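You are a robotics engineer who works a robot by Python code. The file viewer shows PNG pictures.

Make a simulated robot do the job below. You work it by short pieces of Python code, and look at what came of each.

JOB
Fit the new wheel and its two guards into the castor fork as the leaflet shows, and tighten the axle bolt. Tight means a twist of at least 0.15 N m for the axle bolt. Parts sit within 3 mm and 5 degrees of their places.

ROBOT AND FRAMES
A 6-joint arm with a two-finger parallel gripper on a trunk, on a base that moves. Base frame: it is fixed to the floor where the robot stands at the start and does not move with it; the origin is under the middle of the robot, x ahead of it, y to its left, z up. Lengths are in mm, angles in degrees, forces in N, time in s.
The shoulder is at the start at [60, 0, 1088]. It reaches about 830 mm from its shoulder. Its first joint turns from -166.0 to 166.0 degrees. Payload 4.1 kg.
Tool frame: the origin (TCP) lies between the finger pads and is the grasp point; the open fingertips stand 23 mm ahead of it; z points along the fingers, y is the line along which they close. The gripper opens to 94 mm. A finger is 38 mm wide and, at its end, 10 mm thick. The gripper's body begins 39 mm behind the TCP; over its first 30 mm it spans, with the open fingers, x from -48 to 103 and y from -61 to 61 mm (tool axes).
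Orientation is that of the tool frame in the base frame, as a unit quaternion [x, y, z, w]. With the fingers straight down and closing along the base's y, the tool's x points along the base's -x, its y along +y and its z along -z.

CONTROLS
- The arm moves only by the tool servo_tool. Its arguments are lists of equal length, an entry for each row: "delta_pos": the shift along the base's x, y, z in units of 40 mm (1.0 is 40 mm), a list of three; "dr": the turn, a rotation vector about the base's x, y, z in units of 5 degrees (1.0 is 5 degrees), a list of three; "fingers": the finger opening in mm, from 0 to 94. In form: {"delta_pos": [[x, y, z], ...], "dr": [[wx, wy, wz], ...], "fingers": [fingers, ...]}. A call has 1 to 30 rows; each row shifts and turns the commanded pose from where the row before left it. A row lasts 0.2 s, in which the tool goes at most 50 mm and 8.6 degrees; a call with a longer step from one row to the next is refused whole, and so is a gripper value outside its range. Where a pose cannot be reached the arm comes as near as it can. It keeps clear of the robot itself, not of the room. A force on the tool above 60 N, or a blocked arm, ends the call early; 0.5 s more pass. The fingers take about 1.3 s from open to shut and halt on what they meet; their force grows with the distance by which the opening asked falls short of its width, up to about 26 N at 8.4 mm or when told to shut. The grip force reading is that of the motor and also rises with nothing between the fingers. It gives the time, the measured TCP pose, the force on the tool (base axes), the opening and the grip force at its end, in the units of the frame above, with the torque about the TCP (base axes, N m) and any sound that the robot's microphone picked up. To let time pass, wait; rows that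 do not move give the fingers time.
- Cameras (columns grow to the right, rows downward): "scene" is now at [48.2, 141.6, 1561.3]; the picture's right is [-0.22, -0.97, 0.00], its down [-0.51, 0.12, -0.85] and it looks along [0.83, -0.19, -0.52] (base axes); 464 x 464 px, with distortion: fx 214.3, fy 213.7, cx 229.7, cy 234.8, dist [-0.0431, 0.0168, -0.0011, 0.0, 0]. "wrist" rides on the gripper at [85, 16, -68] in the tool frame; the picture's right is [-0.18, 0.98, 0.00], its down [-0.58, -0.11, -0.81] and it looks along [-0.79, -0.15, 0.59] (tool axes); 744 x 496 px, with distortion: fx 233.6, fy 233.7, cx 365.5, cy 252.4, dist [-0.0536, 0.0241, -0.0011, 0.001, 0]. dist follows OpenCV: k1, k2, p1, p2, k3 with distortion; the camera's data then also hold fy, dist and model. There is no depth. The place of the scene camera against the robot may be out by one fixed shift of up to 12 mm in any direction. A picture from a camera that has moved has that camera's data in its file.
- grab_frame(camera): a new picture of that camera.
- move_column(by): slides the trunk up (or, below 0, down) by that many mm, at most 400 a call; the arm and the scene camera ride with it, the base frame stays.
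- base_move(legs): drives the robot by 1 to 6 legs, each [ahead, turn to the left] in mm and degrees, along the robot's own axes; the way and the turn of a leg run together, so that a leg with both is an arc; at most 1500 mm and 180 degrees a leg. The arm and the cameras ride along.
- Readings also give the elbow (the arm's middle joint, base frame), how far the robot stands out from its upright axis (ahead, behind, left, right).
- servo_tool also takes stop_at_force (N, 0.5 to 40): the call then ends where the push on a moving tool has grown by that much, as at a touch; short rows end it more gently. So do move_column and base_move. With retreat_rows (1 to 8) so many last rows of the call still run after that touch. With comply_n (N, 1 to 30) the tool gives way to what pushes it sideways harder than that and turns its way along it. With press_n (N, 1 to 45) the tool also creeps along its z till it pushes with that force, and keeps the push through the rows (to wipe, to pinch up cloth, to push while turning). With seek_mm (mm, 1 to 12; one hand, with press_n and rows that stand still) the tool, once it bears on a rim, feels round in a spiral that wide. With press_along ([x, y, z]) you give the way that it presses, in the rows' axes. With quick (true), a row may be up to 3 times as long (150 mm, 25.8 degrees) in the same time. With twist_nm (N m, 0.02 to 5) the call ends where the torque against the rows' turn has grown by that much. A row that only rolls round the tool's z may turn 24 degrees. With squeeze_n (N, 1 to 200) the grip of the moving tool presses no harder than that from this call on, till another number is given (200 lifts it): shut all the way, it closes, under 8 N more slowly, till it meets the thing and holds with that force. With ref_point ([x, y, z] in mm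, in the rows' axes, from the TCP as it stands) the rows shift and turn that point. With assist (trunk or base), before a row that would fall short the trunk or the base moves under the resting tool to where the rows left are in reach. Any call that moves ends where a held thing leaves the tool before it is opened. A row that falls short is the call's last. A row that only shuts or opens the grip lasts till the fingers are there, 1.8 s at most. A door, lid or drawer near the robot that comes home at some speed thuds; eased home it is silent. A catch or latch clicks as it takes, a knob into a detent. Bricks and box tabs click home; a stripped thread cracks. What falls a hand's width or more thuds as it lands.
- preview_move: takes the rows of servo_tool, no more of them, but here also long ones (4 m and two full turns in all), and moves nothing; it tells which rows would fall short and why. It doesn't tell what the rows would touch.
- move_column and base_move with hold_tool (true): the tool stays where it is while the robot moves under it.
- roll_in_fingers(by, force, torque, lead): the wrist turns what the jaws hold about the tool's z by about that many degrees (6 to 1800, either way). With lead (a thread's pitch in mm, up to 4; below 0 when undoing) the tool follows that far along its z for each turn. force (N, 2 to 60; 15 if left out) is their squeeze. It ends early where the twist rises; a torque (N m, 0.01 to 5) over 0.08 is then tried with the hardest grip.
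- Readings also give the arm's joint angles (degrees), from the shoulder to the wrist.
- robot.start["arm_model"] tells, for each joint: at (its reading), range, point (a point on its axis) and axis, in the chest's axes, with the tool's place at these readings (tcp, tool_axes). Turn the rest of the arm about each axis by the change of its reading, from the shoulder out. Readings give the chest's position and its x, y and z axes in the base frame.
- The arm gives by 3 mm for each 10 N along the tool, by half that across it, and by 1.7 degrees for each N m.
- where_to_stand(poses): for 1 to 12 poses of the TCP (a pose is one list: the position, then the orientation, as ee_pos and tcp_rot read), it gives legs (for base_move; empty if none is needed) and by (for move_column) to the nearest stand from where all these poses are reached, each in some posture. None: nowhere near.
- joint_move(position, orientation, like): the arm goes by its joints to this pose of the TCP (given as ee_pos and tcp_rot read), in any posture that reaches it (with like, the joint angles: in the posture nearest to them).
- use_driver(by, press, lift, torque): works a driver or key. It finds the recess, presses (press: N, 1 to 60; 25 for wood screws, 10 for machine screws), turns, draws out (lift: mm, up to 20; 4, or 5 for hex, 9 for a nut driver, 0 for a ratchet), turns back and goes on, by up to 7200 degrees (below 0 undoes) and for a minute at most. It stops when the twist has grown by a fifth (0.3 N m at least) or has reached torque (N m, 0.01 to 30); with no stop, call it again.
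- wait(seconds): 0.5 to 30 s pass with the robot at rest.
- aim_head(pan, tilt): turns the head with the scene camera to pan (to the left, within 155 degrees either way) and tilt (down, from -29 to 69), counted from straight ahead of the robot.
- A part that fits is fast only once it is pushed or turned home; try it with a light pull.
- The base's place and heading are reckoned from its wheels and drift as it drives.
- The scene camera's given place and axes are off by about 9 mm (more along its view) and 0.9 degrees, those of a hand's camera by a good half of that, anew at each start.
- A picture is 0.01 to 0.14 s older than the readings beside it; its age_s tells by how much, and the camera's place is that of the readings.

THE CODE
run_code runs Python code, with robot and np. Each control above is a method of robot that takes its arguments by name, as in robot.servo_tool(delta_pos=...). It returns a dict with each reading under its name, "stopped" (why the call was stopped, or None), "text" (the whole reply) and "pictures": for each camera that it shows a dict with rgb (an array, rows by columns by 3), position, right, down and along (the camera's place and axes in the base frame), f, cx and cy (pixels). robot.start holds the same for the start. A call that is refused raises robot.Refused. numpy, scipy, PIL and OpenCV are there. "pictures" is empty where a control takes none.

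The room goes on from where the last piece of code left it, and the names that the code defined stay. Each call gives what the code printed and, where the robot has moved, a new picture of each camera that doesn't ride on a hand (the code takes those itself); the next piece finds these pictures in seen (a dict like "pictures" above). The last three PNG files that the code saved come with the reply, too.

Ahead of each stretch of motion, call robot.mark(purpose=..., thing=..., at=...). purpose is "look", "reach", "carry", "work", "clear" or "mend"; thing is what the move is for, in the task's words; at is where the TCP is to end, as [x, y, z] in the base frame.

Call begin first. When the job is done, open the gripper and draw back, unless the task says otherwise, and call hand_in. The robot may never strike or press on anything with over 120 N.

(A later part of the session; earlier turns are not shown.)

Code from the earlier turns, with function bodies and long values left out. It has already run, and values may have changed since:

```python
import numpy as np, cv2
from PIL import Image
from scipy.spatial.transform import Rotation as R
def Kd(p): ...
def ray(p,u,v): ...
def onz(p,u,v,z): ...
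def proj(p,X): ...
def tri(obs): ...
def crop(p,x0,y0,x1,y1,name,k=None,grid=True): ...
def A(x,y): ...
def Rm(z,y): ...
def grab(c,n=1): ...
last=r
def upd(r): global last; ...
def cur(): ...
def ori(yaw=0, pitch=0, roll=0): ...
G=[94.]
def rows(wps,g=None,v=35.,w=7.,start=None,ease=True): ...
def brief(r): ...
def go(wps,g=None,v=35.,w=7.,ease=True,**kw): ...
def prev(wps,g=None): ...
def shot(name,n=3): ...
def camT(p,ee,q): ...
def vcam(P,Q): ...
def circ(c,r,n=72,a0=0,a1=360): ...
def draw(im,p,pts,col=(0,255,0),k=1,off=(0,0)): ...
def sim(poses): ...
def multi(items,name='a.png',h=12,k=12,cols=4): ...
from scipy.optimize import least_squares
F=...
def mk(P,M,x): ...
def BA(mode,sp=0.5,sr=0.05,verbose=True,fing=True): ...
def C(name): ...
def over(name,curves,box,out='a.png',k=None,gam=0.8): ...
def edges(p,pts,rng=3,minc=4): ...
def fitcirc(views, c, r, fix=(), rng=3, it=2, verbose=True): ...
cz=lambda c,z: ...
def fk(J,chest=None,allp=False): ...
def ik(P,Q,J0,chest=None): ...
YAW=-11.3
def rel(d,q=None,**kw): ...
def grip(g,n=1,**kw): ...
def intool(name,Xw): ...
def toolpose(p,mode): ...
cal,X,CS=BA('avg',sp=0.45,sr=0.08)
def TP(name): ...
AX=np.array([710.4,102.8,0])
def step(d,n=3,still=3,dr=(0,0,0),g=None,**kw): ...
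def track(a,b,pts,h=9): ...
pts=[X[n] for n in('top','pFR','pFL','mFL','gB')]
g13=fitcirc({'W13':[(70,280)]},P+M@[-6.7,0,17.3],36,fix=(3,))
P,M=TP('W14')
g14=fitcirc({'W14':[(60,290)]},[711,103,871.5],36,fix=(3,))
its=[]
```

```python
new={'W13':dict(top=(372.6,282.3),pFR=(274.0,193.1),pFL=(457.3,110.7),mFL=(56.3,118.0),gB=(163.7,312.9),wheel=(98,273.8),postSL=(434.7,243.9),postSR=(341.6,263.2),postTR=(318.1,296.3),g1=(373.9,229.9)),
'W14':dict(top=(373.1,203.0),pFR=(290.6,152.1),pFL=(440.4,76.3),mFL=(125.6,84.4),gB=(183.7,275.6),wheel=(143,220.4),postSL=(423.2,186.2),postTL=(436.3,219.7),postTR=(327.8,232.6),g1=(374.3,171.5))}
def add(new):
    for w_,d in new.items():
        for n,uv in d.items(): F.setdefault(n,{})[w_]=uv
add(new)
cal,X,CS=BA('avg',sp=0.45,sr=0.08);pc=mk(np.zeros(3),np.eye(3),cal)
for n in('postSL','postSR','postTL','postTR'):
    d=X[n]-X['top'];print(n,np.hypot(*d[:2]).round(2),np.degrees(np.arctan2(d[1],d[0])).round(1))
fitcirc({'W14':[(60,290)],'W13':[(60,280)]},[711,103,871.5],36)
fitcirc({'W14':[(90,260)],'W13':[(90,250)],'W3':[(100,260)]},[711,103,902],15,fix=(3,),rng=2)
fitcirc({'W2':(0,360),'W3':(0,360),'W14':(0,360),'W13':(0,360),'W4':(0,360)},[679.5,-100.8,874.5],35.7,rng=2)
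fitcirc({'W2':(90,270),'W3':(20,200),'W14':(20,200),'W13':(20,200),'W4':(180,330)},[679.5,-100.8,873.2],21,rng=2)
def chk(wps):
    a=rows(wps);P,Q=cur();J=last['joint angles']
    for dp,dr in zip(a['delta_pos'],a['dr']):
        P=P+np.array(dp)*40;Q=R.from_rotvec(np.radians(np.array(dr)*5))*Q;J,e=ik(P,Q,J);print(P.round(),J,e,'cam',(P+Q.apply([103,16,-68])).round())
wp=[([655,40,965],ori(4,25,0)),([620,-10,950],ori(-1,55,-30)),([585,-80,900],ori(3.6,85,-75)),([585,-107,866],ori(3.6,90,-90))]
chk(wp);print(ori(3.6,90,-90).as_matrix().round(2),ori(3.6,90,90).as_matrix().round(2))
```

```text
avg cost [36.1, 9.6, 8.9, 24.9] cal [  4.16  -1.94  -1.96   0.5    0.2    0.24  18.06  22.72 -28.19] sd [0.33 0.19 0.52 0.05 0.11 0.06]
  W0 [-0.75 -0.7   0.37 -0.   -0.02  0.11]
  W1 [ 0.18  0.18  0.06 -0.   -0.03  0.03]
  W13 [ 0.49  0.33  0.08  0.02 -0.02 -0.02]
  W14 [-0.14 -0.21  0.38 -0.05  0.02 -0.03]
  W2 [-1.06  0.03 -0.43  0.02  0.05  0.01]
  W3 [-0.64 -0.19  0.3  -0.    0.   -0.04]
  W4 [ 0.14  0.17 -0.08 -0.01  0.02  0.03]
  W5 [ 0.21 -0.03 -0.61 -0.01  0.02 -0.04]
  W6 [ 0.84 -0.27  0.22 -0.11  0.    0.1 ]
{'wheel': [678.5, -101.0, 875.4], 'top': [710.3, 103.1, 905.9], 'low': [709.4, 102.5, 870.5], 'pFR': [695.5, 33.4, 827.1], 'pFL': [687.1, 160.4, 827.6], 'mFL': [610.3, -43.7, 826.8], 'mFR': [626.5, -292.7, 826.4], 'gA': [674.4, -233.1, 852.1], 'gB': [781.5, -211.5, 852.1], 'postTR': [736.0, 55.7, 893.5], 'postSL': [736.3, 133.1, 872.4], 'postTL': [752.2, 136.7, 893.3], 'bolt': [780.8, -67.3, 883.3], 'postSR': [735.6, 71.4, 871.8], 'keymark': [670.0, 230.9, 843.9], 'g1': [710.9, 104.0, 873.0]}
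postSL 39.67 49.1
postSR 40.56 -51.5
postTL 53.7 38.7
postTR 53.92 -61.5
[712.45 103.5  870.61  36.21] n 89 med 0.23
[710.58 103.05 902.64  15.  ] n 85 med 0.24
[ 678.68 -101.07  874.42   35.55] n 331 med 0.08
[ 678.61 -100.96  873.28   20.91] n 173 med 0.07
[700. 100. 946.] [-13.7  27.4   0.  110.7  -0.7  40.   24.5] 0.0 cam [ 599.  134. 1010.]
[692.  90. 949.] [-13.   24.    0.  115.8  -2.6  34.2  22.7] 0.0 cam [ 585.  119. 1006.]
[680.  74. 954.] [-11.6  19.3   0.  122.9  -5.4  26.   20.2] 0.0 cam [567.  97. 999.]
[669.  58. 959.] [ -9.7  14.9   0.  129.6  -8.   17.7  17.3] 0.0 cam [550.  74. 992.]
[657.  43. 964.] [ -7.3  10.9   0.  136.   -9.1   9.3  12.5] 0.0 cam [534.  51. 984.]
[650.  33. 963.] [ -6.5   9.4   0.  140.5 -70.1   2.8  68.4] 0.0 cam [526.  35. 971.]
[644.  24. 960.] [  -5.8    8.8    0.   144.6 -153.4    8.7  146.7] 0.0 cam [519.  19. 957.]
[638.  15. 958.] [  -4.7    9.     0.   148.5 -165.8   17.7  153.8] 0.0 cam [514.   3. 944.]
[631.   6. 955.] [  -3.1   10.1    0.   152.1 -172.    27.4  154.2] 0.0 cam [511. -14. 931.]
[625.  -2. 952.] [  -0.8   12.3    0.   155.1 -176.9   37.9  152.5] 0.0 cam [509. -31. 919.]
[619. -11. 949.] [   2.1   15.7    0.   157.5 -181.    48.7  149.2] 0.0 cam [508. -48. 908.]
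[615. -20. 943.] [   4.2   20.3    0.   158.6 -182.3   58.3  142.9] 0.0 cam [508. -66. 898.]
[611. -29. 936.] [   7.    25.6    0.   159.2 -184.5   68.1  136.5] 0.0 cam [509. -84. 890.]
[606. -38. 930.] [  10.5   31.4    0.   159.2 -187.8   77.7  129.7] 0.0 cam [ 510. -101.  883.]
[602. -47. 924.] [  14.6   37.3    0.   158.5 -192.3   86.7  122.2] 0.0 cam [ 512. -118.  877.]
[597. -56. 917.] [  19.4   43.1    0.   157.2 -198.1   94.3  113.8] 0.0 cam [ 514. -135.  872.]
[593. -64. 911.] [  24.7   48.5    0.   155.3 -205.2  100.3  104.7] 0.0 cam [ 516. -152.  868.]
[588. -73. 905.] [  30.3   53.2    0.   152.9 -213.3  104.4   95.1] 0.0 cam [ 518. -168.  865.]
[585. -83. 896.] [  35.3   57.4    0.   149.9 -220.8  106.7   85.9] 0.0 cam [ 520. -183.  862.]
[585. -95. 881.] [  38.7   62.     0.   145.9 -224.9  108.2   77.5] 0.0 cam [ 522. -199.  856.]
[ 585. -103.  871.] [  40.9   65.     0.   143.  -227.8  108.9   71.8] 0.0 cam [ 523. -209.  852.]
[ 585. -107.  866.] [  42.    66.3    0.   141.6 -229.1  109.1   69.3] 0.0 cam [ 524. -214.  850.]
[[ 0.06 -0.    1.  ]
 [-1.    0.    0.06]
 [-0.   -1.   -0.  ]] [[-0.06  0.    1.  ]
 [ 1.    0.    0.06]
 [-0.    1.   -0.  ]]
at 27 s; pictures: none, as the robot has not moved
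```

```python
from scipy.interpolate import PchipInterpolator
def box(x0,x1,y0,y1,z0,z1,n=5): return np.array(np.meshgrid(np.linspace(x0,x1,n),np.linspace(y0,y1,n),np.linspace(z0,z1,n))).reshape(3,-1).T
def hand(g): return np.vstack([box(-19,19,g/2,g/2+10,0,23),box(-19,19,-g/2-10,-g/2,0,23),box(-19,19,g/2,g/2+14,-39,3),box(-19,19,-g/2-14,-g/2,-39,3),box(-48,103,-50,50,-90,-39,7),box(-48,48,-50,50,-180,-90)])
def clear(P,Q,g,wheel=True):
    H=P+Q.apply(hand(g))
    def cyl(c,r,zt): 
        a=np.linalg.norm(H[:,:2]-c,axis=1)-r;b=H[:,2]-zt;return np.where((a>0)&(b>0),np.hypot(a,b),np.maximum(a,b)).min()
    a=(591-(H[:,1]+103)*0.06)-H[:,0];b=H[:,2]-821
    return dict(table=round(np.maximum(a,b).min()),wheel=round(cyl([678.6,-101],50,875)),fork=round(min(cyl([710,103],37,906),cyl([800,100],45,940))),bolt=round(cyl([781,-67],10,885)))
def jpath(wps,g=None,v=35.,w=7.5,show=True,Js=None):
    P0,Q0=cur();J0,_=ik(P0,Q0,last['joint angles']);JJ=[J0]
    for i,(p_,q_) in enumerate(wps):
        J,e=ik(np.array(p_,float),q_,Js[i] if Js else JJ[-1]);JJ.append(J);print('wp',J,e)
    JJ=np.array(JJ);t=np.r_[0,np.cumsum(np.linalg.norm(np.diff(JJ,axis=0),axis=1))];f=PchipInterpolator(t,JJ)
    ts=np.linspace(0,t[-1],400);PQ=[fk(f(x)) for x in ts]
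    L=np.r_[0,np.cumsum([max(np.linalg.norm(b[0]-a[0])/v,np.degrees(R.from_matrix(b[1]@a[1].T).magnitude())/w) for a,b in zip(PQ,PQ[1:])])]
    n=int(np.ceil(L[-1]))+2;wt=np.ones(n);wt[0]=wt[-1]=.33;wt[1]=wt[-2]=.7;ss=np.interp(np.cumsum(wt)/wt.sum()*L[-1],L,ts)
    dp=[];dr=[];pp,qq=P0,Q0;gg=float(G[0] if g is None else g)
    for k,x in enumerate(ss):
        p_,m_=fk(f(x));q_=R.from_matrix(m_)
        if k==n-1: p_,q_=np.array(wps[-1][0],float),wps[-1][1]
        dp.append(((p_-pp)/40).tolist());dr.append((np.degrees((q_*qq.inv()).as_rotvec())/5).tolist());pp,qq=p_,q_
        if show: print(p_.round(),f(x).round(),clear(p_,q_,gg))
    return dict(delta_pos=dp,dr=dr,fingers=[gg]*n)
QW=ori(3.6,90,90);UW=QW.apply([0,0,1]);WC=np.array([678.65,-101.0,862.5])
a=jpath([([690,10,965],ori(1.5,45,30)),([668,-75,945],ori(-5,78,72)),([607,-104,908],ori(2,88,88)),(WC-92*UW+[0,0,3],QW)],g=40,Js=[[0,20,0,137,0,-25,30],[15,40,0,143,-10,-80,60],[30,55,0,143,-35,-100,70],[40,66,0,141,-47,-109,70]])
print(robot.preview_move(**a)['text'],len(a['dr']))
```

```text
wp [ -1.6  14.6   0.  140.9   0.2 -20.5  29.9] 0.0
wp [ 15.2  35.9   0.  148.1 -10.  -81.9  71.3] 0.0
wp [  35.7   54.3    0.   146.9  -39.2 -104.6   74.8] 0.0
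wp [  41.6   66.4    0.   141.3  -48.7 -109.1   69.6] 0.0
[703. 101. 945.] [-14.  28.   0. 110.   0.  40.  25.] {'table': 100, 'wheel': 132, 'fork': 15, 'bolt': 145}
[701.  92. 947.] [-12.  25.   0. 115.   0.  33.  25.] {'table': 100, 'wheel': 125, 'fork': 15, 'bolt': 138}
[696.  78. 949.] [-11.  22.   0. 121.   0.  24.  26.] {'table': 98, 'wheel': 112, 'fork': 18, 'bolt': 129}
[691.  63. 949.] [ -9.  19.   0. 127.   0.  14.  26.] {'table': 96, 'wheel': 99, 'fork': 19, 'bolt': 120}
[686.  48. 950.] [ -7.  17.   0. 132.   0.   4.  27.] {'table': 95, 'wheel': 87, 'fork': 20, 'bolt': 112}
[684.  33. 953.] [ -5.  15.   0. 137.   0.  -6.  28.] {'table': 96, 'wheel': 77, 'fork': 26, 'bolt': 106}
[686.  20. 959.] [ -3.  15.   0. 140.   0. -15.  29.] {'table': 93, 'wheel': 70, 'fork': 36, 'bolt': 101}
[692.   6. 968.] [ -1.  15.   0. 141.   0. -23.  30.] {'table': 90, 'wheel': 68, 'fork': 51, 'bolt': 98}
[696.  -6. 973.] [  1.  15.   0. 143.  -0. -31.  33.] {'table': 85, 'wheel': 66, 'fork': 62, 'bolt': 96}
[697. -17. 974.] [  2.  17.   0. 144.  -1. -39.  38.] {'table': 80, 'wheel': 64, 'fork': 58, 'bolt': 93}
[697. -27. 973.] [  4.  19.   0. 145.  -2. -46.  44.] {'table': 74, 'wheel': 60, 'fork': 55, 'bolt': 89}
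[694. -35. 969.] [  6.  22.   0. 146.  -3. -53.  50.] {'table': 69, 'wheel': 54, 'fork': 55, 'bolt': 86}
[690. -44. 964.] [  7.  25.   0. 147.  -4. -60.  56.] {'table': 65, 'wheel': 49, 'fork': 55, 'bolt': 84}
[685. -52. 958.] [  9.  28.   0. 147.  -5. -67.  62.] {'table': 62, 'wheel': 42, 'fork': 58, 'bolt': 84}
[677. -63. 951.] [ 12.  32.   0. 148.  -7. -74.  68.] {'table': 58, 'wheel': 36, 'fork': 64, 'bolt': 85}
[664. -81. 942.] [ 17.  38.   0. 148. -12. -85.  72.] {'table': 52, 'wheel': 29, 'fork': 78, 'bolt': 92}
[645. -97. 932.] [ 25.  44.   0. 148. -22. -95.  74.] {'table': 46, 'wheel': 20, 'fork': 104, 'bolt': 109}
[ 622. -103.  919.] [  32.   50.    0.  147.  -33. -101.   75.] {'table': 40, 'wheel': 11, 'fork': 129, 'bolt': 129}
[ 599. -104.  897.] [  38.   58.    0.  146.  -42. -106.   74.] {'table': 31, 'wheel': 7, 'fork': 150, 'bolt': 151}
[ 591. -107.  876.] [  41.   64.    0.  143.  -47. -108.   71.] {'table': 21, 'wheel': 15, 'fork': 160, 'bolt': 160}
[ 587. -107.  866.] [  42.   66.    0.  141.  -49. -109.   70.] {'table': 10, 'wheel': 19, 'fork': 164, 'bolt': 163}
would fall short: row 15, 16, 17, 18, 19 (row 15: joint 3 at its end (1 is at the shoulder); short by 16.0 mm and 7.0 degrees; no clear posture reaches the last pose from here; it does with the base -100.0 mm ahead and 0.0 to the left; it does with the tool turned by [-1.0, 11.0, 11.0] degrees about the base axes; with assist the robot looks for a place from which the rows are in reach) 21
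at 27 s; pictures: scene
```

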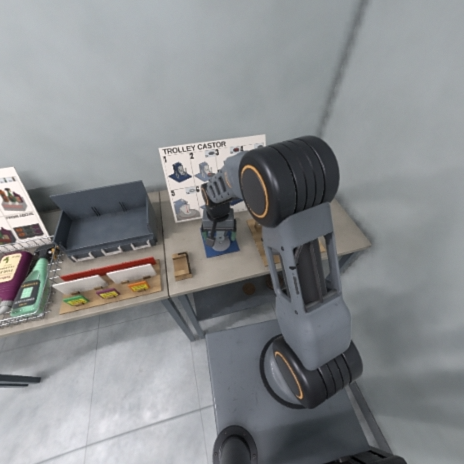

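```python
def pq(p,q): return [float(x) for x in p]+q.as_quat().tolist()
QF=ori(0,90,90)
hp=[pq(WC-92*UW,QW),pq(WC-55*UW,QW),pq(WC-55*UW+[0,0,25],QW),pq([590,0,886],QW),pq([585,120,886],QF),pq([655,103,886],QF)]
vp=[pq([774,-210,872],ori(YAW)),pq([765,-115,848],ori(YAW)),pq([781,-67,960],ori(YAW)),pq([710,103,990],ori(YAW))]
print(robot.where_to_stand(poses=hp)['text']);print(robot.where_to_stand(poses=hp+vp)['text'])
for h_ in hp: print(robot.where_to_stand(poses=[h_])['text'].replace('\n',' '))
for ch in ([218,-1,1155],[148,-1,1088],[128,-1,1088]):
    print(ch)
    for h_ in hp: print(' ',ik(np.array(h_[:3]),R.from_quat(h_[3:]),[0,50,0,130,0,-90,90],ch))
    for h_ in vp: print(' ',ik(np.array(h_[:3]),R.from_quat(h_[3:]),[0,40,0,90,0,40,0],ch))
```

```text
legs: [[-75.0, 0.0]]
by: 0.0
legs: [[0.0, 45.0], [-106.1, 0.0], [0.0, -45.0]]
by: 0.0
legs: [[0.0, -90.0], [-75.0, 0.0], [0.0, 90.0]] by: 0.0
legs: [] by: 0.0
legs: [] by: 0.0
legs: [[-75.0, 0.0]] by: 0.0
legs: [[-75.0, 0.0]] by: 0.0
legs: [] by: 0.0
[218, -1, 1155]
  (array([  41.5,   80.3,    0. ,  129.8,  -49.2, -110.7,   67.7]), 0.0)
  (array([  34.1,   78.2,    0. ,  126.6,  -40.5, -109.4,   74.2]), 0.0)
  (array([  34.1,   73.4,    0. ,  130.8,  -40.3, -108.9,   74.6]), 0.0)
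  (array([   4.3,   79.9,    0. ,  137.9,  -10. , -127.4,   83.9]), 0.0)
  (array([ -43. ,   75.7,    0. ,  133.7,   46.9, -111.1,  111. ]), 0.0)
  (array([ -27.5,   72.5,    0. ,  127.8,   29. , -108. ,   99.7]), 0.0)
  (array([ 22.9,  60.3,   0. ,  78.5,   0. ,  41.2, -11.6]), 0.0)
  (array([13.2, 58.6,  0. , 88.2,  0. , 33.2, -1.9]), 0.0)
  (array([ 7.5, 44.7,  0. , 90.8,  0. , 44.5,  3.8]), 0.0)
  (array([-13.5,  32.4,   0. , 107.1,   0. ,  40.6,  24.8]), 0.0)
[148, -1, 1088]
  (array([  30.1,   63.4,    0. ,  133.3,  -34.8, -103.8,   80.6]), 0.0)
  (array([ 25.6,  62.5,   0. , 128.4, -29.7, -99.6,  84.6]), 0.0)
  (array([ 25.6,  57.4,   0. , 131.7, -29.5, -97.9,  85.5]), 0.0)
  (array([   2.8,   59.6,    0. ,  140.5,   -6.9, -110. ,   87.6]), 0.0)
  (array([ -31.2,   58.4,    0. ,  136.4,   32. , -102.6,   97.8]), 0.0)
  (array([-21.1,  57.6,   0. , 127.5,  21.1, -94.7,  91.8]), 0.0)
  (array([20.3, 64. ,  0. , 57.2,  0. , 58.8, -9. ]), 0.0)
  (array([11.6, 59.7,  0. , 70.5,  0. , 49.9, -0.3]), 0.0)
  (array([ 6.6, 49.8,  0. , 67.9,  0. , 62.2,  4.7]), 0.0)
  (array([-11.7,  35.5,   0. ,  87.6,   0. ,  56.8,  23. ]), 0.0)
[128, -1, 1088]
  (array([  27.8,   62.8,    0. ,  130.6,  -32.1, -101.5,   82.9]), 0.0)
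  (array([ 23.9,  62.3,   0. , 125.5, -27.7, -96.9,  86.4]), 0.0)
  (array([ 23.9,  57.3,   0. , 128.7, -27.6, -95.3,  87.2]), 0.0)
  (array([   2.6,   58.7,    0. ,  137.6,   -6.4, -106.2,   88.2]), 0.0)
  (array([ -28.8,   57.9,    0. ,  133.7,   29.3, -100.2,   95.7]), 0.0)
  (array([-19.7,  57.8,   0. , 124.2,  19.7, -91.8,  90.7]), 0.0)
  (array([19.6, 69. ,  0. , 47.4,  0. , 63.6, -8.3]), 0.0)
  (array([11.2, 63.4,  0. , 62.9,  0. , 53.7,  0.1]), 0.0)
  (array([ 6.4, 54.2,  0. , 59.9,  0. , 65.9,  4.9]), 0.0)
  (array([-11.3,  38.9,   0. ,  81.8,   0. ,  59.2,  22.6]), 0.0)
at 27 s; pictures: scene
```

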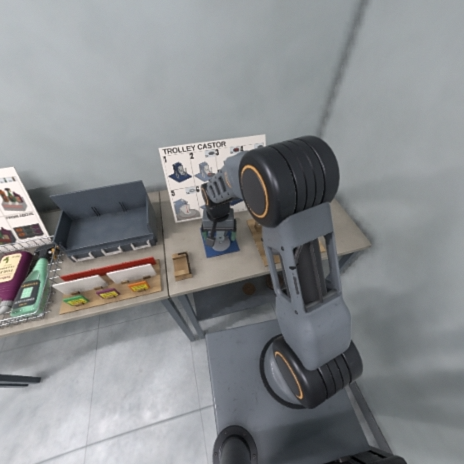

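```python
robot.mark(purpose='reach',thing='new wheel',at=(WC-55*UW).round(1).tolist())
r=upd(robot.base_move(legs=[[-80,0]]));brief(r);print(r['chest position'],r['chest axes'],r['robot x, y, heading'])
W15=shot('W15');print(TP('W15')[0])
fitcirc({'W15':[(80,280)]},[711,103,871.5],36,fix=(3,))
fitcirc({'W15':(0,360)},[678.7,-101,874.4],35.55,rng=2,fix=(3,))
a=jpath([([625,25,935],ori(3,40,30)),([597,-70,895],ori(-2,78,74)),(WC-92*UW+[0,0,3],QW)],g=40,Js=[[0,20,0,137,0,-25,30],[15,40,0,143,-10,-80,60],[30,63,0,133,-34,-103,80]])
print(robot.preview_move(**a)['text'],len(a['dr']))
```

```text
t 27.8 pos [625.2, 105.2, 942.5] q [0.099, 0.995, 0.0, 0.0] F [0.7, 0.1, -0.6] M [-0.03, 0.03, 0.04] g 83.8 0.1 J [-13.9, 29.2, 0.0, 108.1, -0.1, 42.7, 25.4] stop None {}
[140.7, -0.9, 1087.2] [[1.0, 0.0021, -0.0012], [-0.0021, 1.0, -0.0001], [0.0012, 0.0001, 1.0]] [139.9, -3.2, -0.0]
[624.3224313 105.4072086 942.5850357]
[710.64 104.26 870.69  36.  ] n 40 med 0.19
[ 678.91 -102.32  872.83   35.55] n 55 med 0.09
wp [ -3.7  20.9   0.  135.9   1.5 -16.8  29.1] 0.0
wp [ 15.8  47.9   0.  142.3 -13.5 -87.9  71.6] 0.0
wp [  29.2   62.4    0.   132.8  -33.7 -102.7   81.6] 0.0
[625. 102. 942.] [-14.  28.   0. 110.   0.  39.  25.] {'table': 96, 'wheel': 132, 'fork': 29, 'bolt': 181}
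[623.  94. 939.] [-12.  26.   0. 115.   1.  32.  26.] {'table': 91, 'wheel': 124, 'fork': 27, 'bolt': 179}
[619.  80. 933.] [-11.  24.   0. 121.   1.  21.  26.] {'table': 82, 'wheel': 110, 'fork': 26, 'bolt': 177}
[615.  65. 927.] [ -9.  22.   0. 127.   1.  10.  27.] {'table': 74, 'wheel': 96, 'fork': 28, 'bolt': 171}
[614.  49. 925.] [ -7.  21.   0. 131.   1.  -1.  27.] {'table': 70, 'wheel': 82, 'fork': 34, 'bolt': 163}
[618.  35. 929.] [ -5.  21.   0. 135.   1. -10.  28.] {'table': 71, 'wheel': 71, 'fork': 42, 'bolt': 153}
[627.  22. 937.] [ -3.  21.   0. 136.   1. -19.  29.] {'table': 70, 'wheel': 64, 'fork': 47, 'bolt': 141}
[636.   9. 944.] [ -1.  22.   0. 137.   1. -27.  32.] {'table': 64, 'wheel': 59, 'fork': 50, 'bolt': 131}
[640.  -4. 946.] [  0.  24.   0. 138.   0. -36.  35.] {'table': 56, 'wheel': 51, 'fork': 58, 'bolt': 125}
[642. -17. 944.] [  2.  26.   0. 139.  -1. -45.  40.] {'table': 47, 'wheel': 42, 'fork': 67, 'bolt': 122}
[639. -28. 938.] [  4.  30.   0. 140.  -2. -54.  46.] {'table': 37, 'wheel': 32, 'fork': 76, 'bolt': 121}
[634. -38. 930.] [  6.  33.   0. 141.  -4. -62.  52.] {'table': 28, 'wheel': 23, 'fork': 85, 'bolt': 123}
[625. -48. 920.] [  9.  37.   0. 142.  -7. -71.  59.] {'table': 24, 'wheel': 15, 'fork': 90, 'bolt': 128}
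[614. -57. 910.] [ 12.  42.   0. 142.  -9. -78.  65.] {'table': 27, 'wheel': 7, 'fork': 100, 'bolt': 135}
[601. -67. 898.] [ 15.  47.   0. 142. -12. -86.  70.] {'table': 31, 'wheel': 10, 'fork': 114, 'bolt': 146}
[591. -79. 887.] [ 19.  52.   0. 141. -18. -93.  75.] {'table': 29, 'wheel': 18, 'fork': 130, 'bolt': 155}
[590. -92. 877.] [ 24.  57.   0. 137. -25. -98.  78.] {'table': 21, 'wheel': 17, 'fork': 144, 'bolt': 157}
[ 589. -102.  870.] [  27.   61.    0.  134.  -31. -101.   81.] {'table': 14, 'wheel': 17, 'fork': 157, 'bolt': 160}
[ 587. -107.  866.] [  29.   62.    0.  133.  -34. -103.   82.] {'table': 10, 'wheel': 19, 'fork': 164, 'bolt': 163}
every row is in reach 19
at 28 s; pictures: scene, w.png
```

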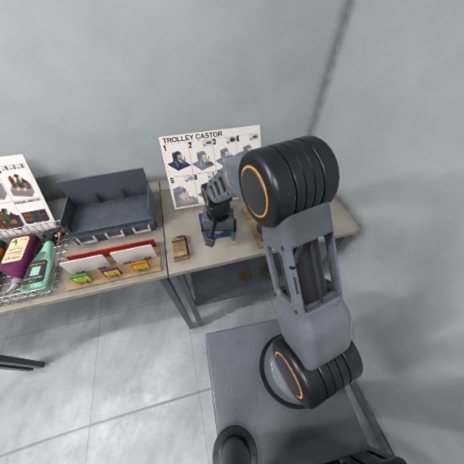

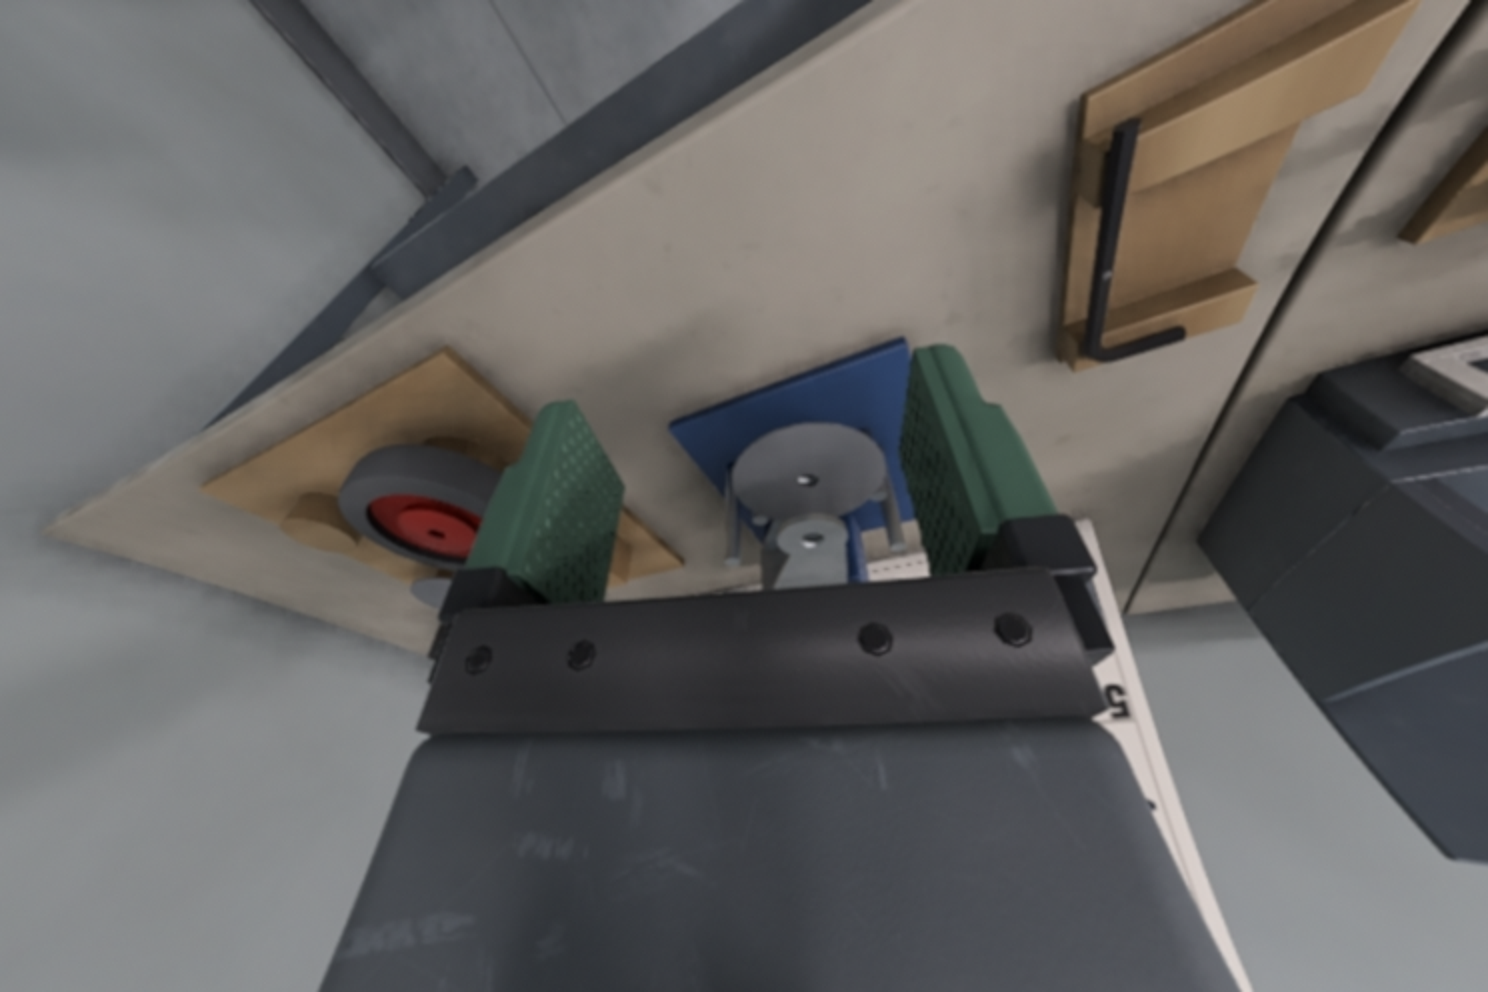

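```python
a=jpath([([622,20,945],ori(3,40,30)),([590,-75,905],ori(-3,78,74)),(WC-97*UW+[0,0,3],QW)],g=37,Js=[[0,20,0,137,0,-25,30],[15,40,0,143,-10,-80,60],[30,63,0,133,-34,-103,80]])
t=robot.preview_move(**a)['text'];print(t)
if t.startswith('every'):
    r=upd(robot.servo_tool(**a));G[0]=37;brief(r)
    W16=shot('W16');print(TP('W16'))
    wm=[circ(cz(WC,874.4),35.55),circ(cz(WC,874.4),47),circ(cz(WC,862.4),50),circ(cz(WC,850.4),47),circ(cz(WC,826.7),28)]
    over('W16',wm,(300,120,520,330))
```

```text
wp [ -2.8  18.7   0.  136.6  -0.6 -15.3  30.4] 0.0
wp [ 16.7  45.6   0.  144.3 -13.4 -87.7  71.6] 0.0
wp [  29.9   62.5    0.   133.5  -34.5 -103.3   81. ] 0.0
[625. 101. 943.] [-13.  28.   0. 110.  -0.  39.  25.] {'table': 97, 'wheel': 133, 'fork': 30, 'bolt': 181}
[623.  91. 942.] [-12.  25.   0. 115.  -0.  32.  26.] {'table': 94, 'wheel': 124, 'fork': 28, 'bolt': 180}
[619.  75. 939.] [-10.  23.   0. 121.  -0.  22.  26.] {'table': 88, 'wheel': 110, 'fork': 29, 'bolt': 176}
[615.  60. 936.] [ -8.  21.   0. 127.  -0.  11.  27.] {'table': 83, 'wheel': 96, 'fork': 34, 'bolt': 169}
[613.  44. 936.] [ -6.  19.   0. 132.  -0.   1.  28.] {'table': 80, 'wheel': 84, 'fork': 42, 'bolt': 163}
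[616.  30. 939.] [ -4.  19.   0. 135.  -0.  -9.  29.] {'table': 82, 'wheel': 75, 'fork': 52, 'bolt': 155}
[624.  17. 947.] [ -2.  19.   0. 137.  -1. -17.  31.] {'table': 79, 'wheel': 70, 'fork': 57, 'bolt': 145}
[631.   4. 953.] [ -0.  20.   0. 138.  -1. -26.  33.] {'table': 73, 'wheel': 65, 'fork': 61, 'bolt': 137}
[635.  -9. 954.] [  1.  21.   0. 140.  -2. -35.  37.] {'table': 65, 'wheel': 58, 'fork': 69, 'bolt': 132}
[635. -21. 952.] [  3.  24.   0. 141.  -3. -44.  42.] {'table': 56, 'wheel': 49, 'fork': 77, 'bolt': 130}
[633. -32. 947.] [  5.  27.   0. 142.  -4. -53.  47.] {'table': 47, 'wheel': 40, 'fork': 86, 'bolt': 130}
[627. -42. 940.] [  8.  31.   0. 143.  -6. -61.  53.] {'table': 39, 'wheel': 32, 'fork': 94, 'bolt': 132}
[619. -52. 931.] [ 10.  35.   0. 143.  -7. -70.  59.] {'table': 31, 'wheel': 25, 'fork': 99, 'bolt': 138}
[608. -61. 920.] [ 12.  39.   0. 144. -10. -78.  65.] {'table': 34, 'wheel': 19, 'fork': 109, 'bolt': 144}
[594. -72. 908.] [ 16.  44.   0. 144. -13. -86.  71.] {'table': 37, 'wheel': 20, 'fork': 123, 'bolt': 154}
[584. -84. 895.] [ 20.  50.   0. 143. -18. -93.  75.] {'table': 38, 'wheel': 25, 'fork': 138, 'bolt': 162}
[584. -95. 882.] [ 25.  56.   0. 139. -26. -99.  78.] {'table': 27, 'wheel': 23, 'fork': 151, 'bolt': 163}
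[ 583. -103.  871.] [  28.   60.    0.  135.  -32. -102.   80.] {'table': 17, 'wheel': 23, 'fork': 162, 'bolt': 166}
[ 582. -107.  866.] [  30.   62.    0.  134.  -35. -103.   81.] {'table': 12, 'wheel': 24, 'fork': 168, 'bolt': 168}
every row is in reach
t 31.9 pos [580.0, -107.3, 865.9] q [0.486, 0.515, 0.515, 0.483] F [0.3, 0.7, 0.3] M [0.03, -0.03, 0.02] g 36.6 0.0 J [29.8, 62.6, 0.0, 133.2, -34.1, -103.0, 81.3] stop None {"joints allow a turn about the tool's z of": [90.0, -250.0]}
(array([ 579.63389768, -106.86654416,  866.13946943]), array([[-0.05992489,  0.00019228,  0.99820287],
       [ 0.998202  , -0.00132484,  0.0599251 ],
       [ 0.00133398,  0.9999991 , -0.00011255]]))
at 32 s; pictures: scene, w.png, a.png
```

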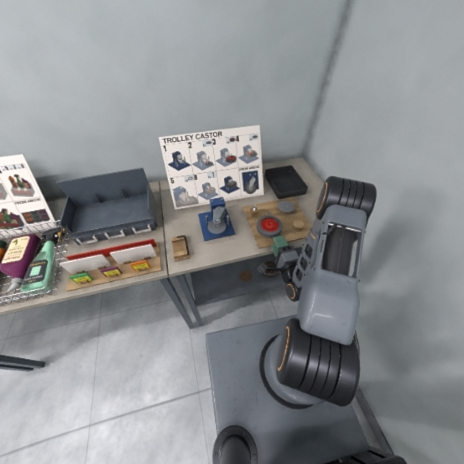

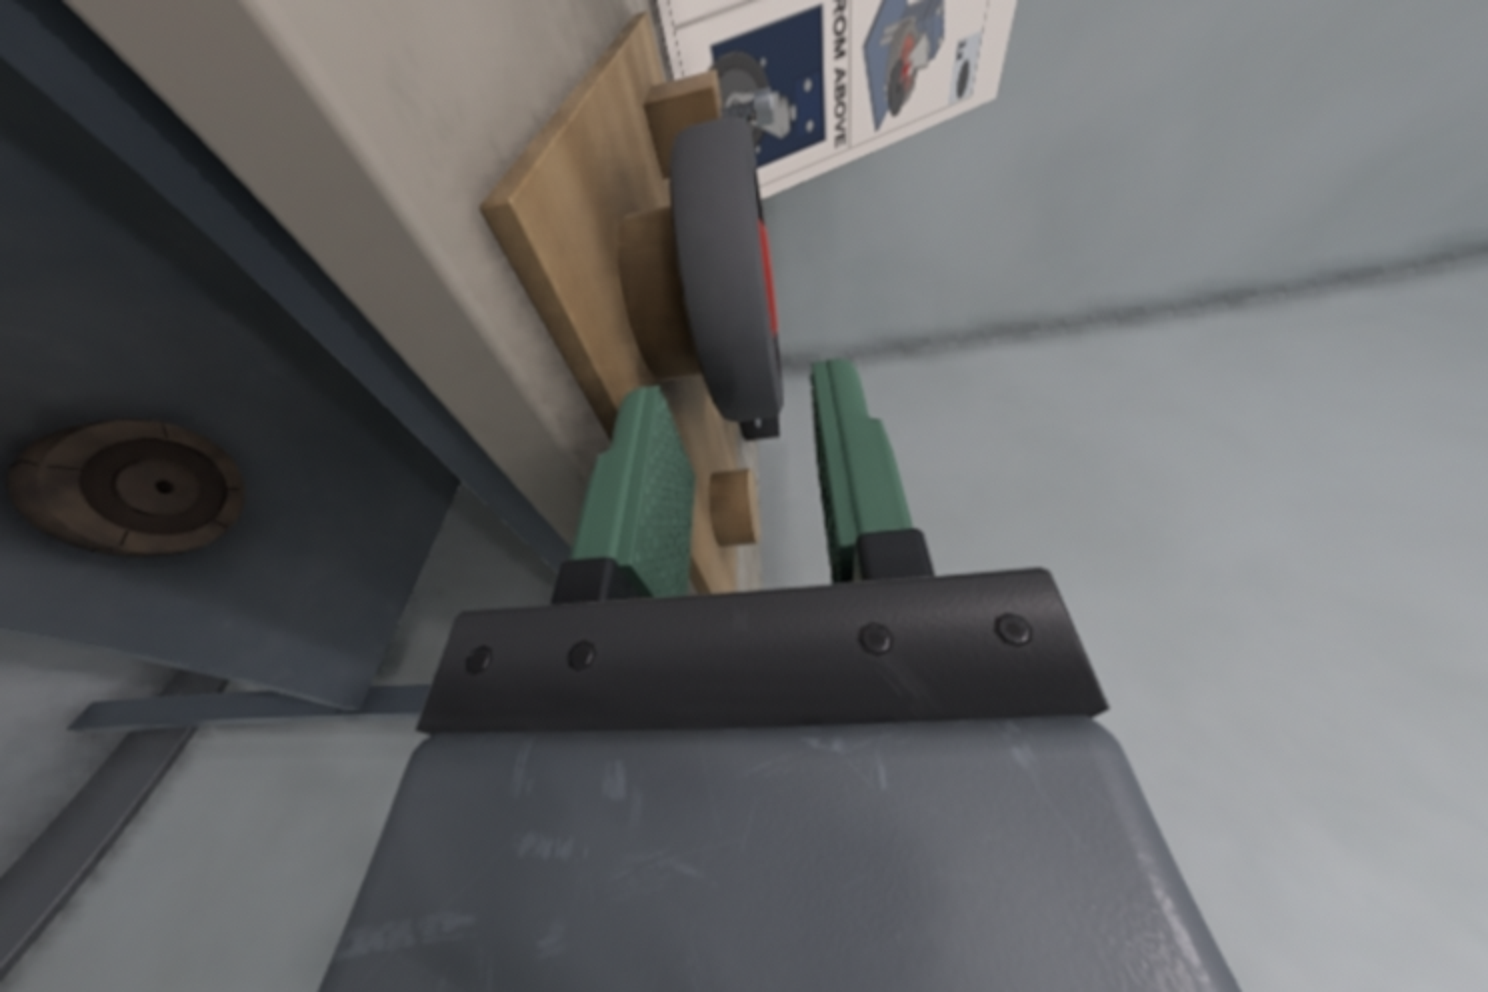

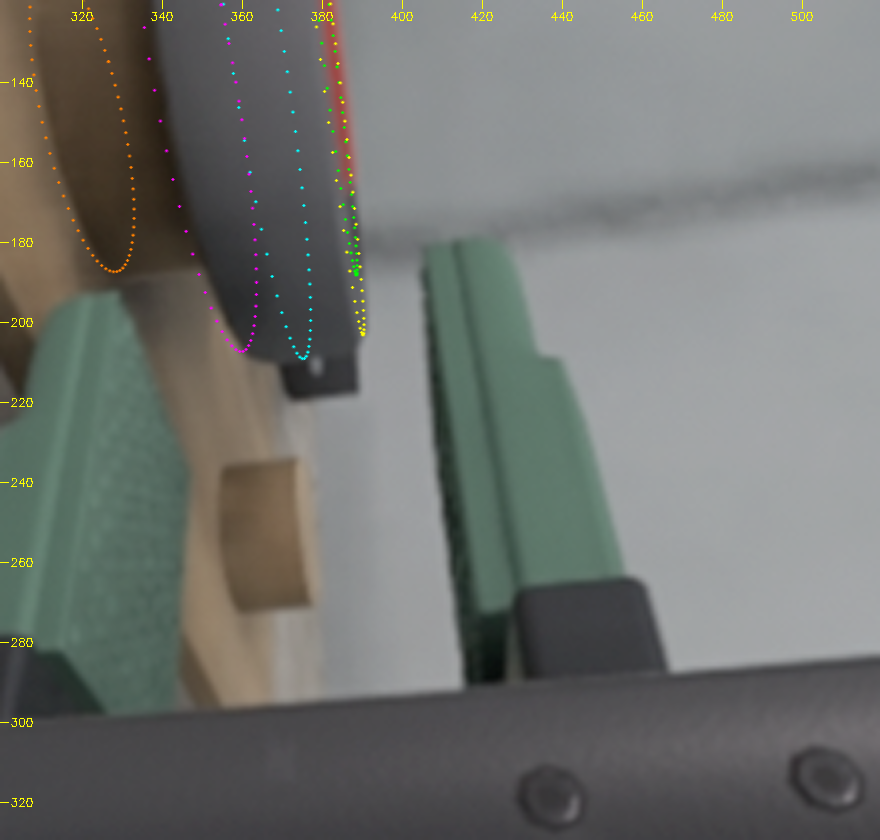

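```python
w16=fitcirc({'W16':[(95,200)]},cz(WC,850.6),47,rng=2.5,fix=(0,1,3))
tgt=WC-55*UW;tgt[2]=863.2
d=tgt-TP('W16')[0];print(d)
r=rel(d,g=34,v=9,stop_at_force=6)
W17=shot('W17');print(TP('W17')[0])
over('W17',wm,(270,60,500,310),'w.png')
```

```text
[ 678.65 -101.    851.93   47.  ] n 21 med 0.41
[44.12463225  2.41306559 -2.93946943]
t 34.3 pos [624.6, -105.7, 863.3] q [0.486, 0.516, 0.515, 0.483] F [-0.6, -0.1, 0.5] M [-0.01, 0.0, 0.01] g 33.7 0.0 J [24.6, 62.1, 0.0, 127.0, -28.2, -97.9, 85.8] stop None {"joints allow a turn about the tool's z of": [80.0, -250.0]}
[ 624.86507014 -104.98330433  863.99250244]
at 34 s; pictures: scene, w.png
```

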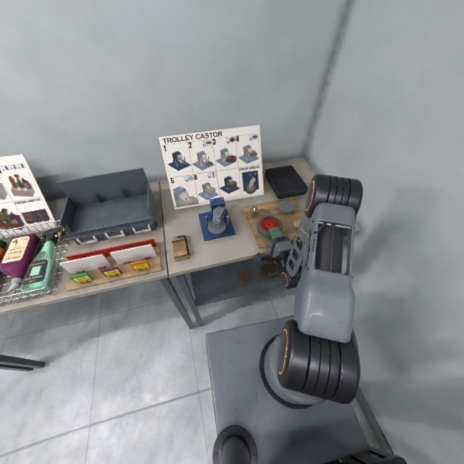

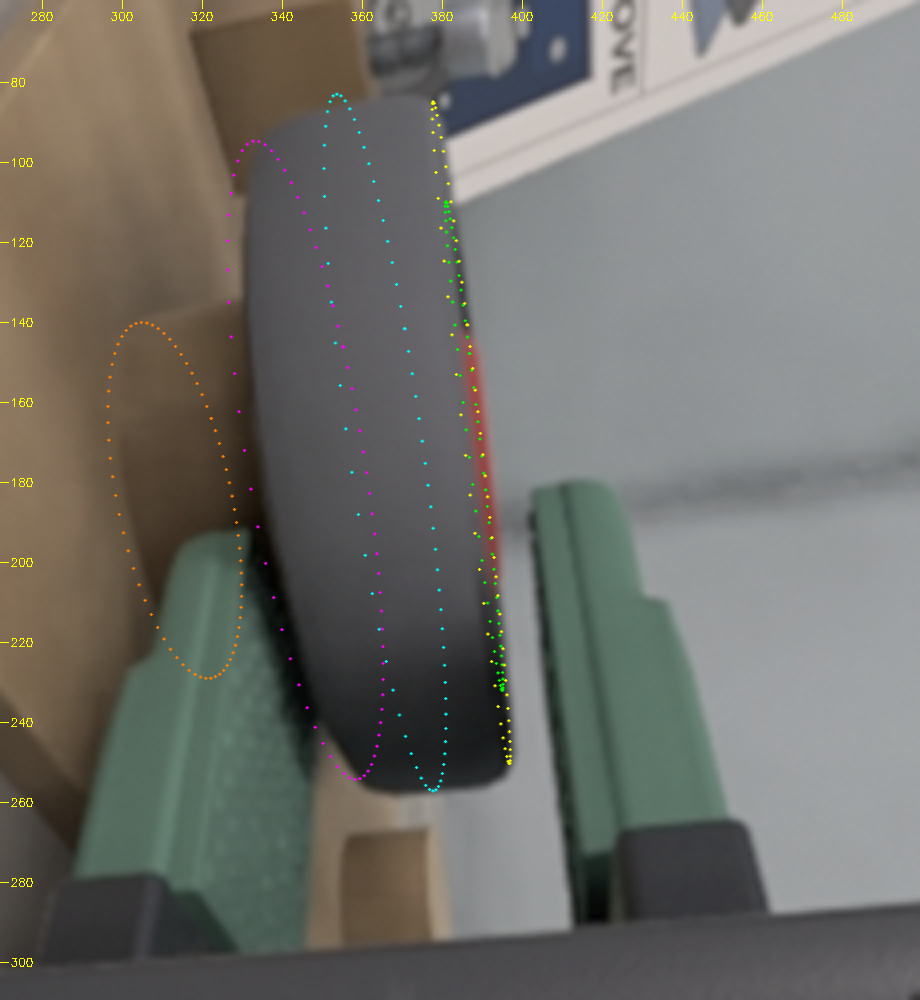

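```python
r=grip(0)
W18=shot('W18')
robot.mark(purpose='carry',thing='new wheel',at=[648,103,886])
r=step([-2,0,12],n=4,still=3)
W19=shot('W19');print(TP('W19')[0])
def wheelm(name,c,tilt=0):
    P,M=TP(name);a=np.radians(np.linspace(0,360,90));Rt=R.from_euler('x',tilt,degrees=True)
    out=[]
    for r_,h in((35.55,11.3),(47,11.3),(50,0),(47,-11.3)):
        L=np.stack([r_*np.cos(a),0*a+h,r_*np.sin(a)],1);out.append(P+(Rt.apply(L)+c)@M.T)
    return out
over('W18',wheelm('W18',[0.7,0,54]),(300,70,450,290),'a.png');over('W19',wheelm('W19',[0.7,0,54]),(300,70,450,290),'b.png')
Image.fromarray(np.hstack([np.array(Image.open(f)) for f in('a.png','b.png')])).save('a.png');import os;os.remove('b.png')
```

```text
t 35.3 pos [624.4, -105.5, 862.9] q [0.486, 0.516, 0.515, 0.483] F [0.1, -0.2, 0.3] M [-0.02, 0.0, -0.01] g 23.8 26.1 J [24.6, 62.2, 0.0, 127.0, -28.2, -98.0, 85.7] stop None {'mean force': [0.1, 0.02, 0.35], "joints allow a turn about the tool's z of": [80.0, -250.0]}
t 36.9 pos [622.8, -103.8, 875.3] q [0.484, 0.515, 0.515, 0.485] F [0.5, 0.6, -2.1] M [0.01, 0.09, 0.0] g 23.8 25.9 J [24.7, 59.9, 0.0, 128.8, -28.3, -97.7, 85.8] stop None {'mean force': [-0.06, -0.29, -1.67], "joints allow a turn about the tool's z of": [80.0, -250.0]}
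[ 622.28889749 -103.63818413  874.5983837 ]
at 37 s; pictures: scene, w.png, a.png
```

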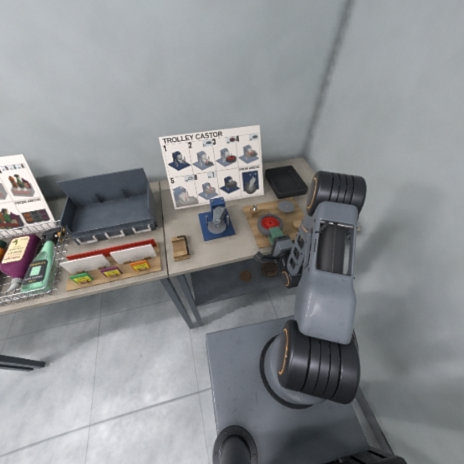

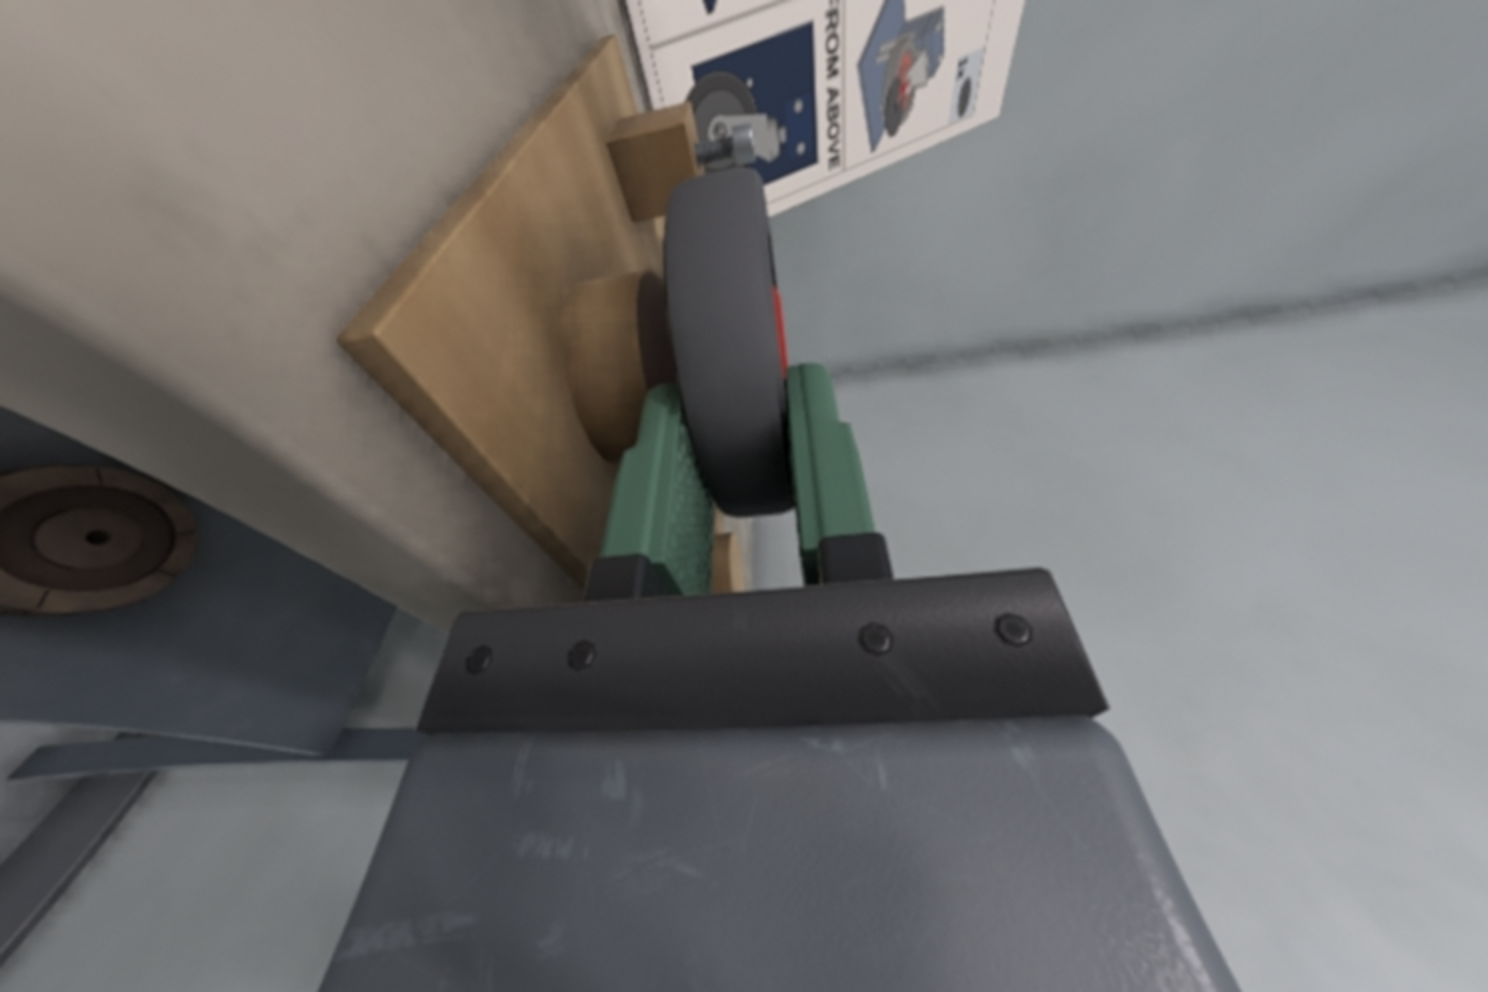

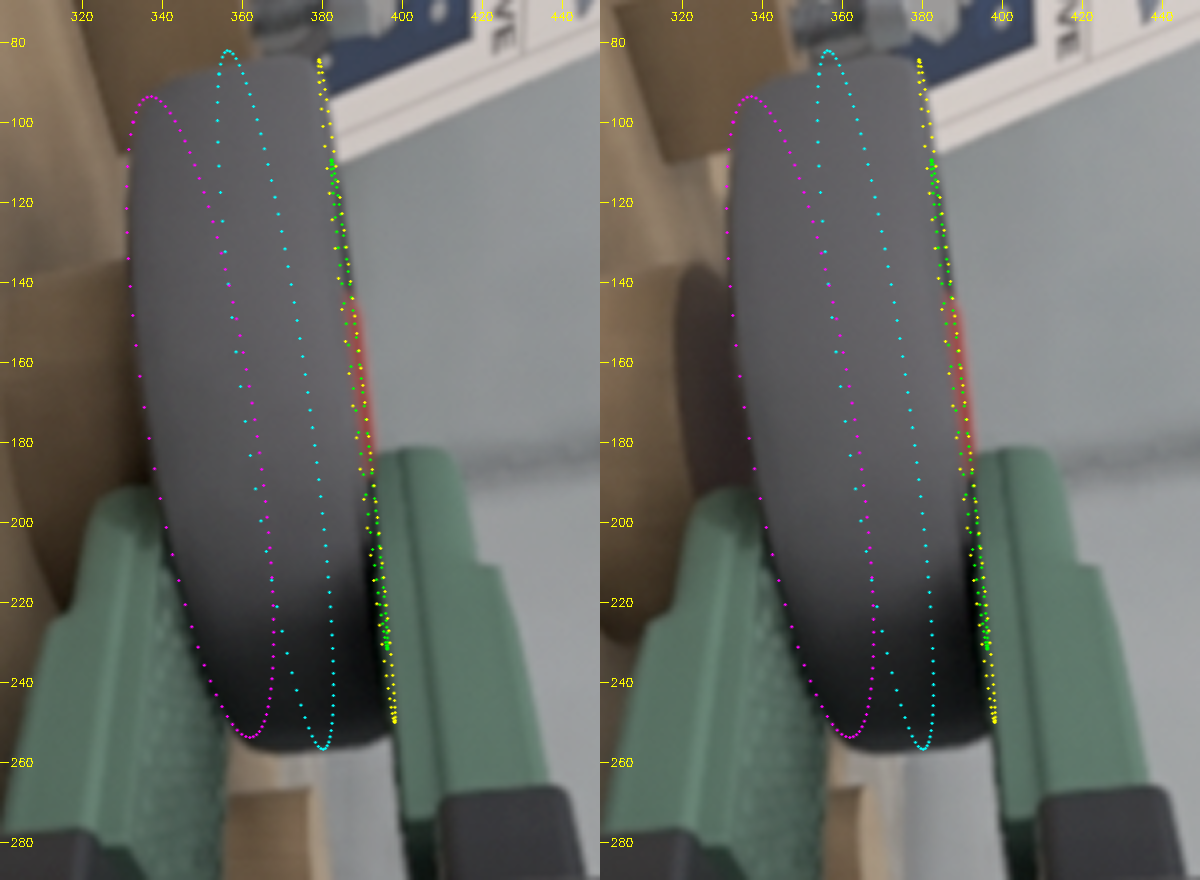

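```python
QF=ori(0,90,90)
wp=[([610,-70,888],ori(3,90,90)),([595,15,890],ori(1.5,90,90)),([572,103.3,887.5],QF)]
a=rows(wp,v=25);t=robot.preview_move(**a)['text'];print(t)
if t.startswith('every'):
    r=go(wp,v=25)
    W20=shot('W20');print(TP('W20'))
    fm=[circ(cz(AX,906),15),circ(cz(AX,902.2),15),circ(cz(AX,872),36),circ(X['postTL'],4,16),[X['pFL']]]
    over('W20',fm,(290,50,440,180),'a.png')
```

```text
every row is in reach
t 39.6 pos [572.4, 103.3, 887.8] q [0.498, 0.503, 0.5, 0.499] F [-0.5, -0.2, -2.3] M [-0.02, 0.1, -0.01] g 23.8 26.1 J [-27.4, 58.5, 0.0, 138.3, 28.2, -104.8, 97.6] stop None {"joints allow a turn about the tool's z of": [70.0, -270.0]}
(array([572.4145058 , 103.15562304, 887.24386437]), array([[-0.0054203 ,  0.00191163,  0.99998348],
       [ 0.99997824,  0.00376974,  0.00541307],
       [-0.00375933,  0.99999107, -0.00193202]]))
at 40 s; pictures: scene, w.png, a.png
```

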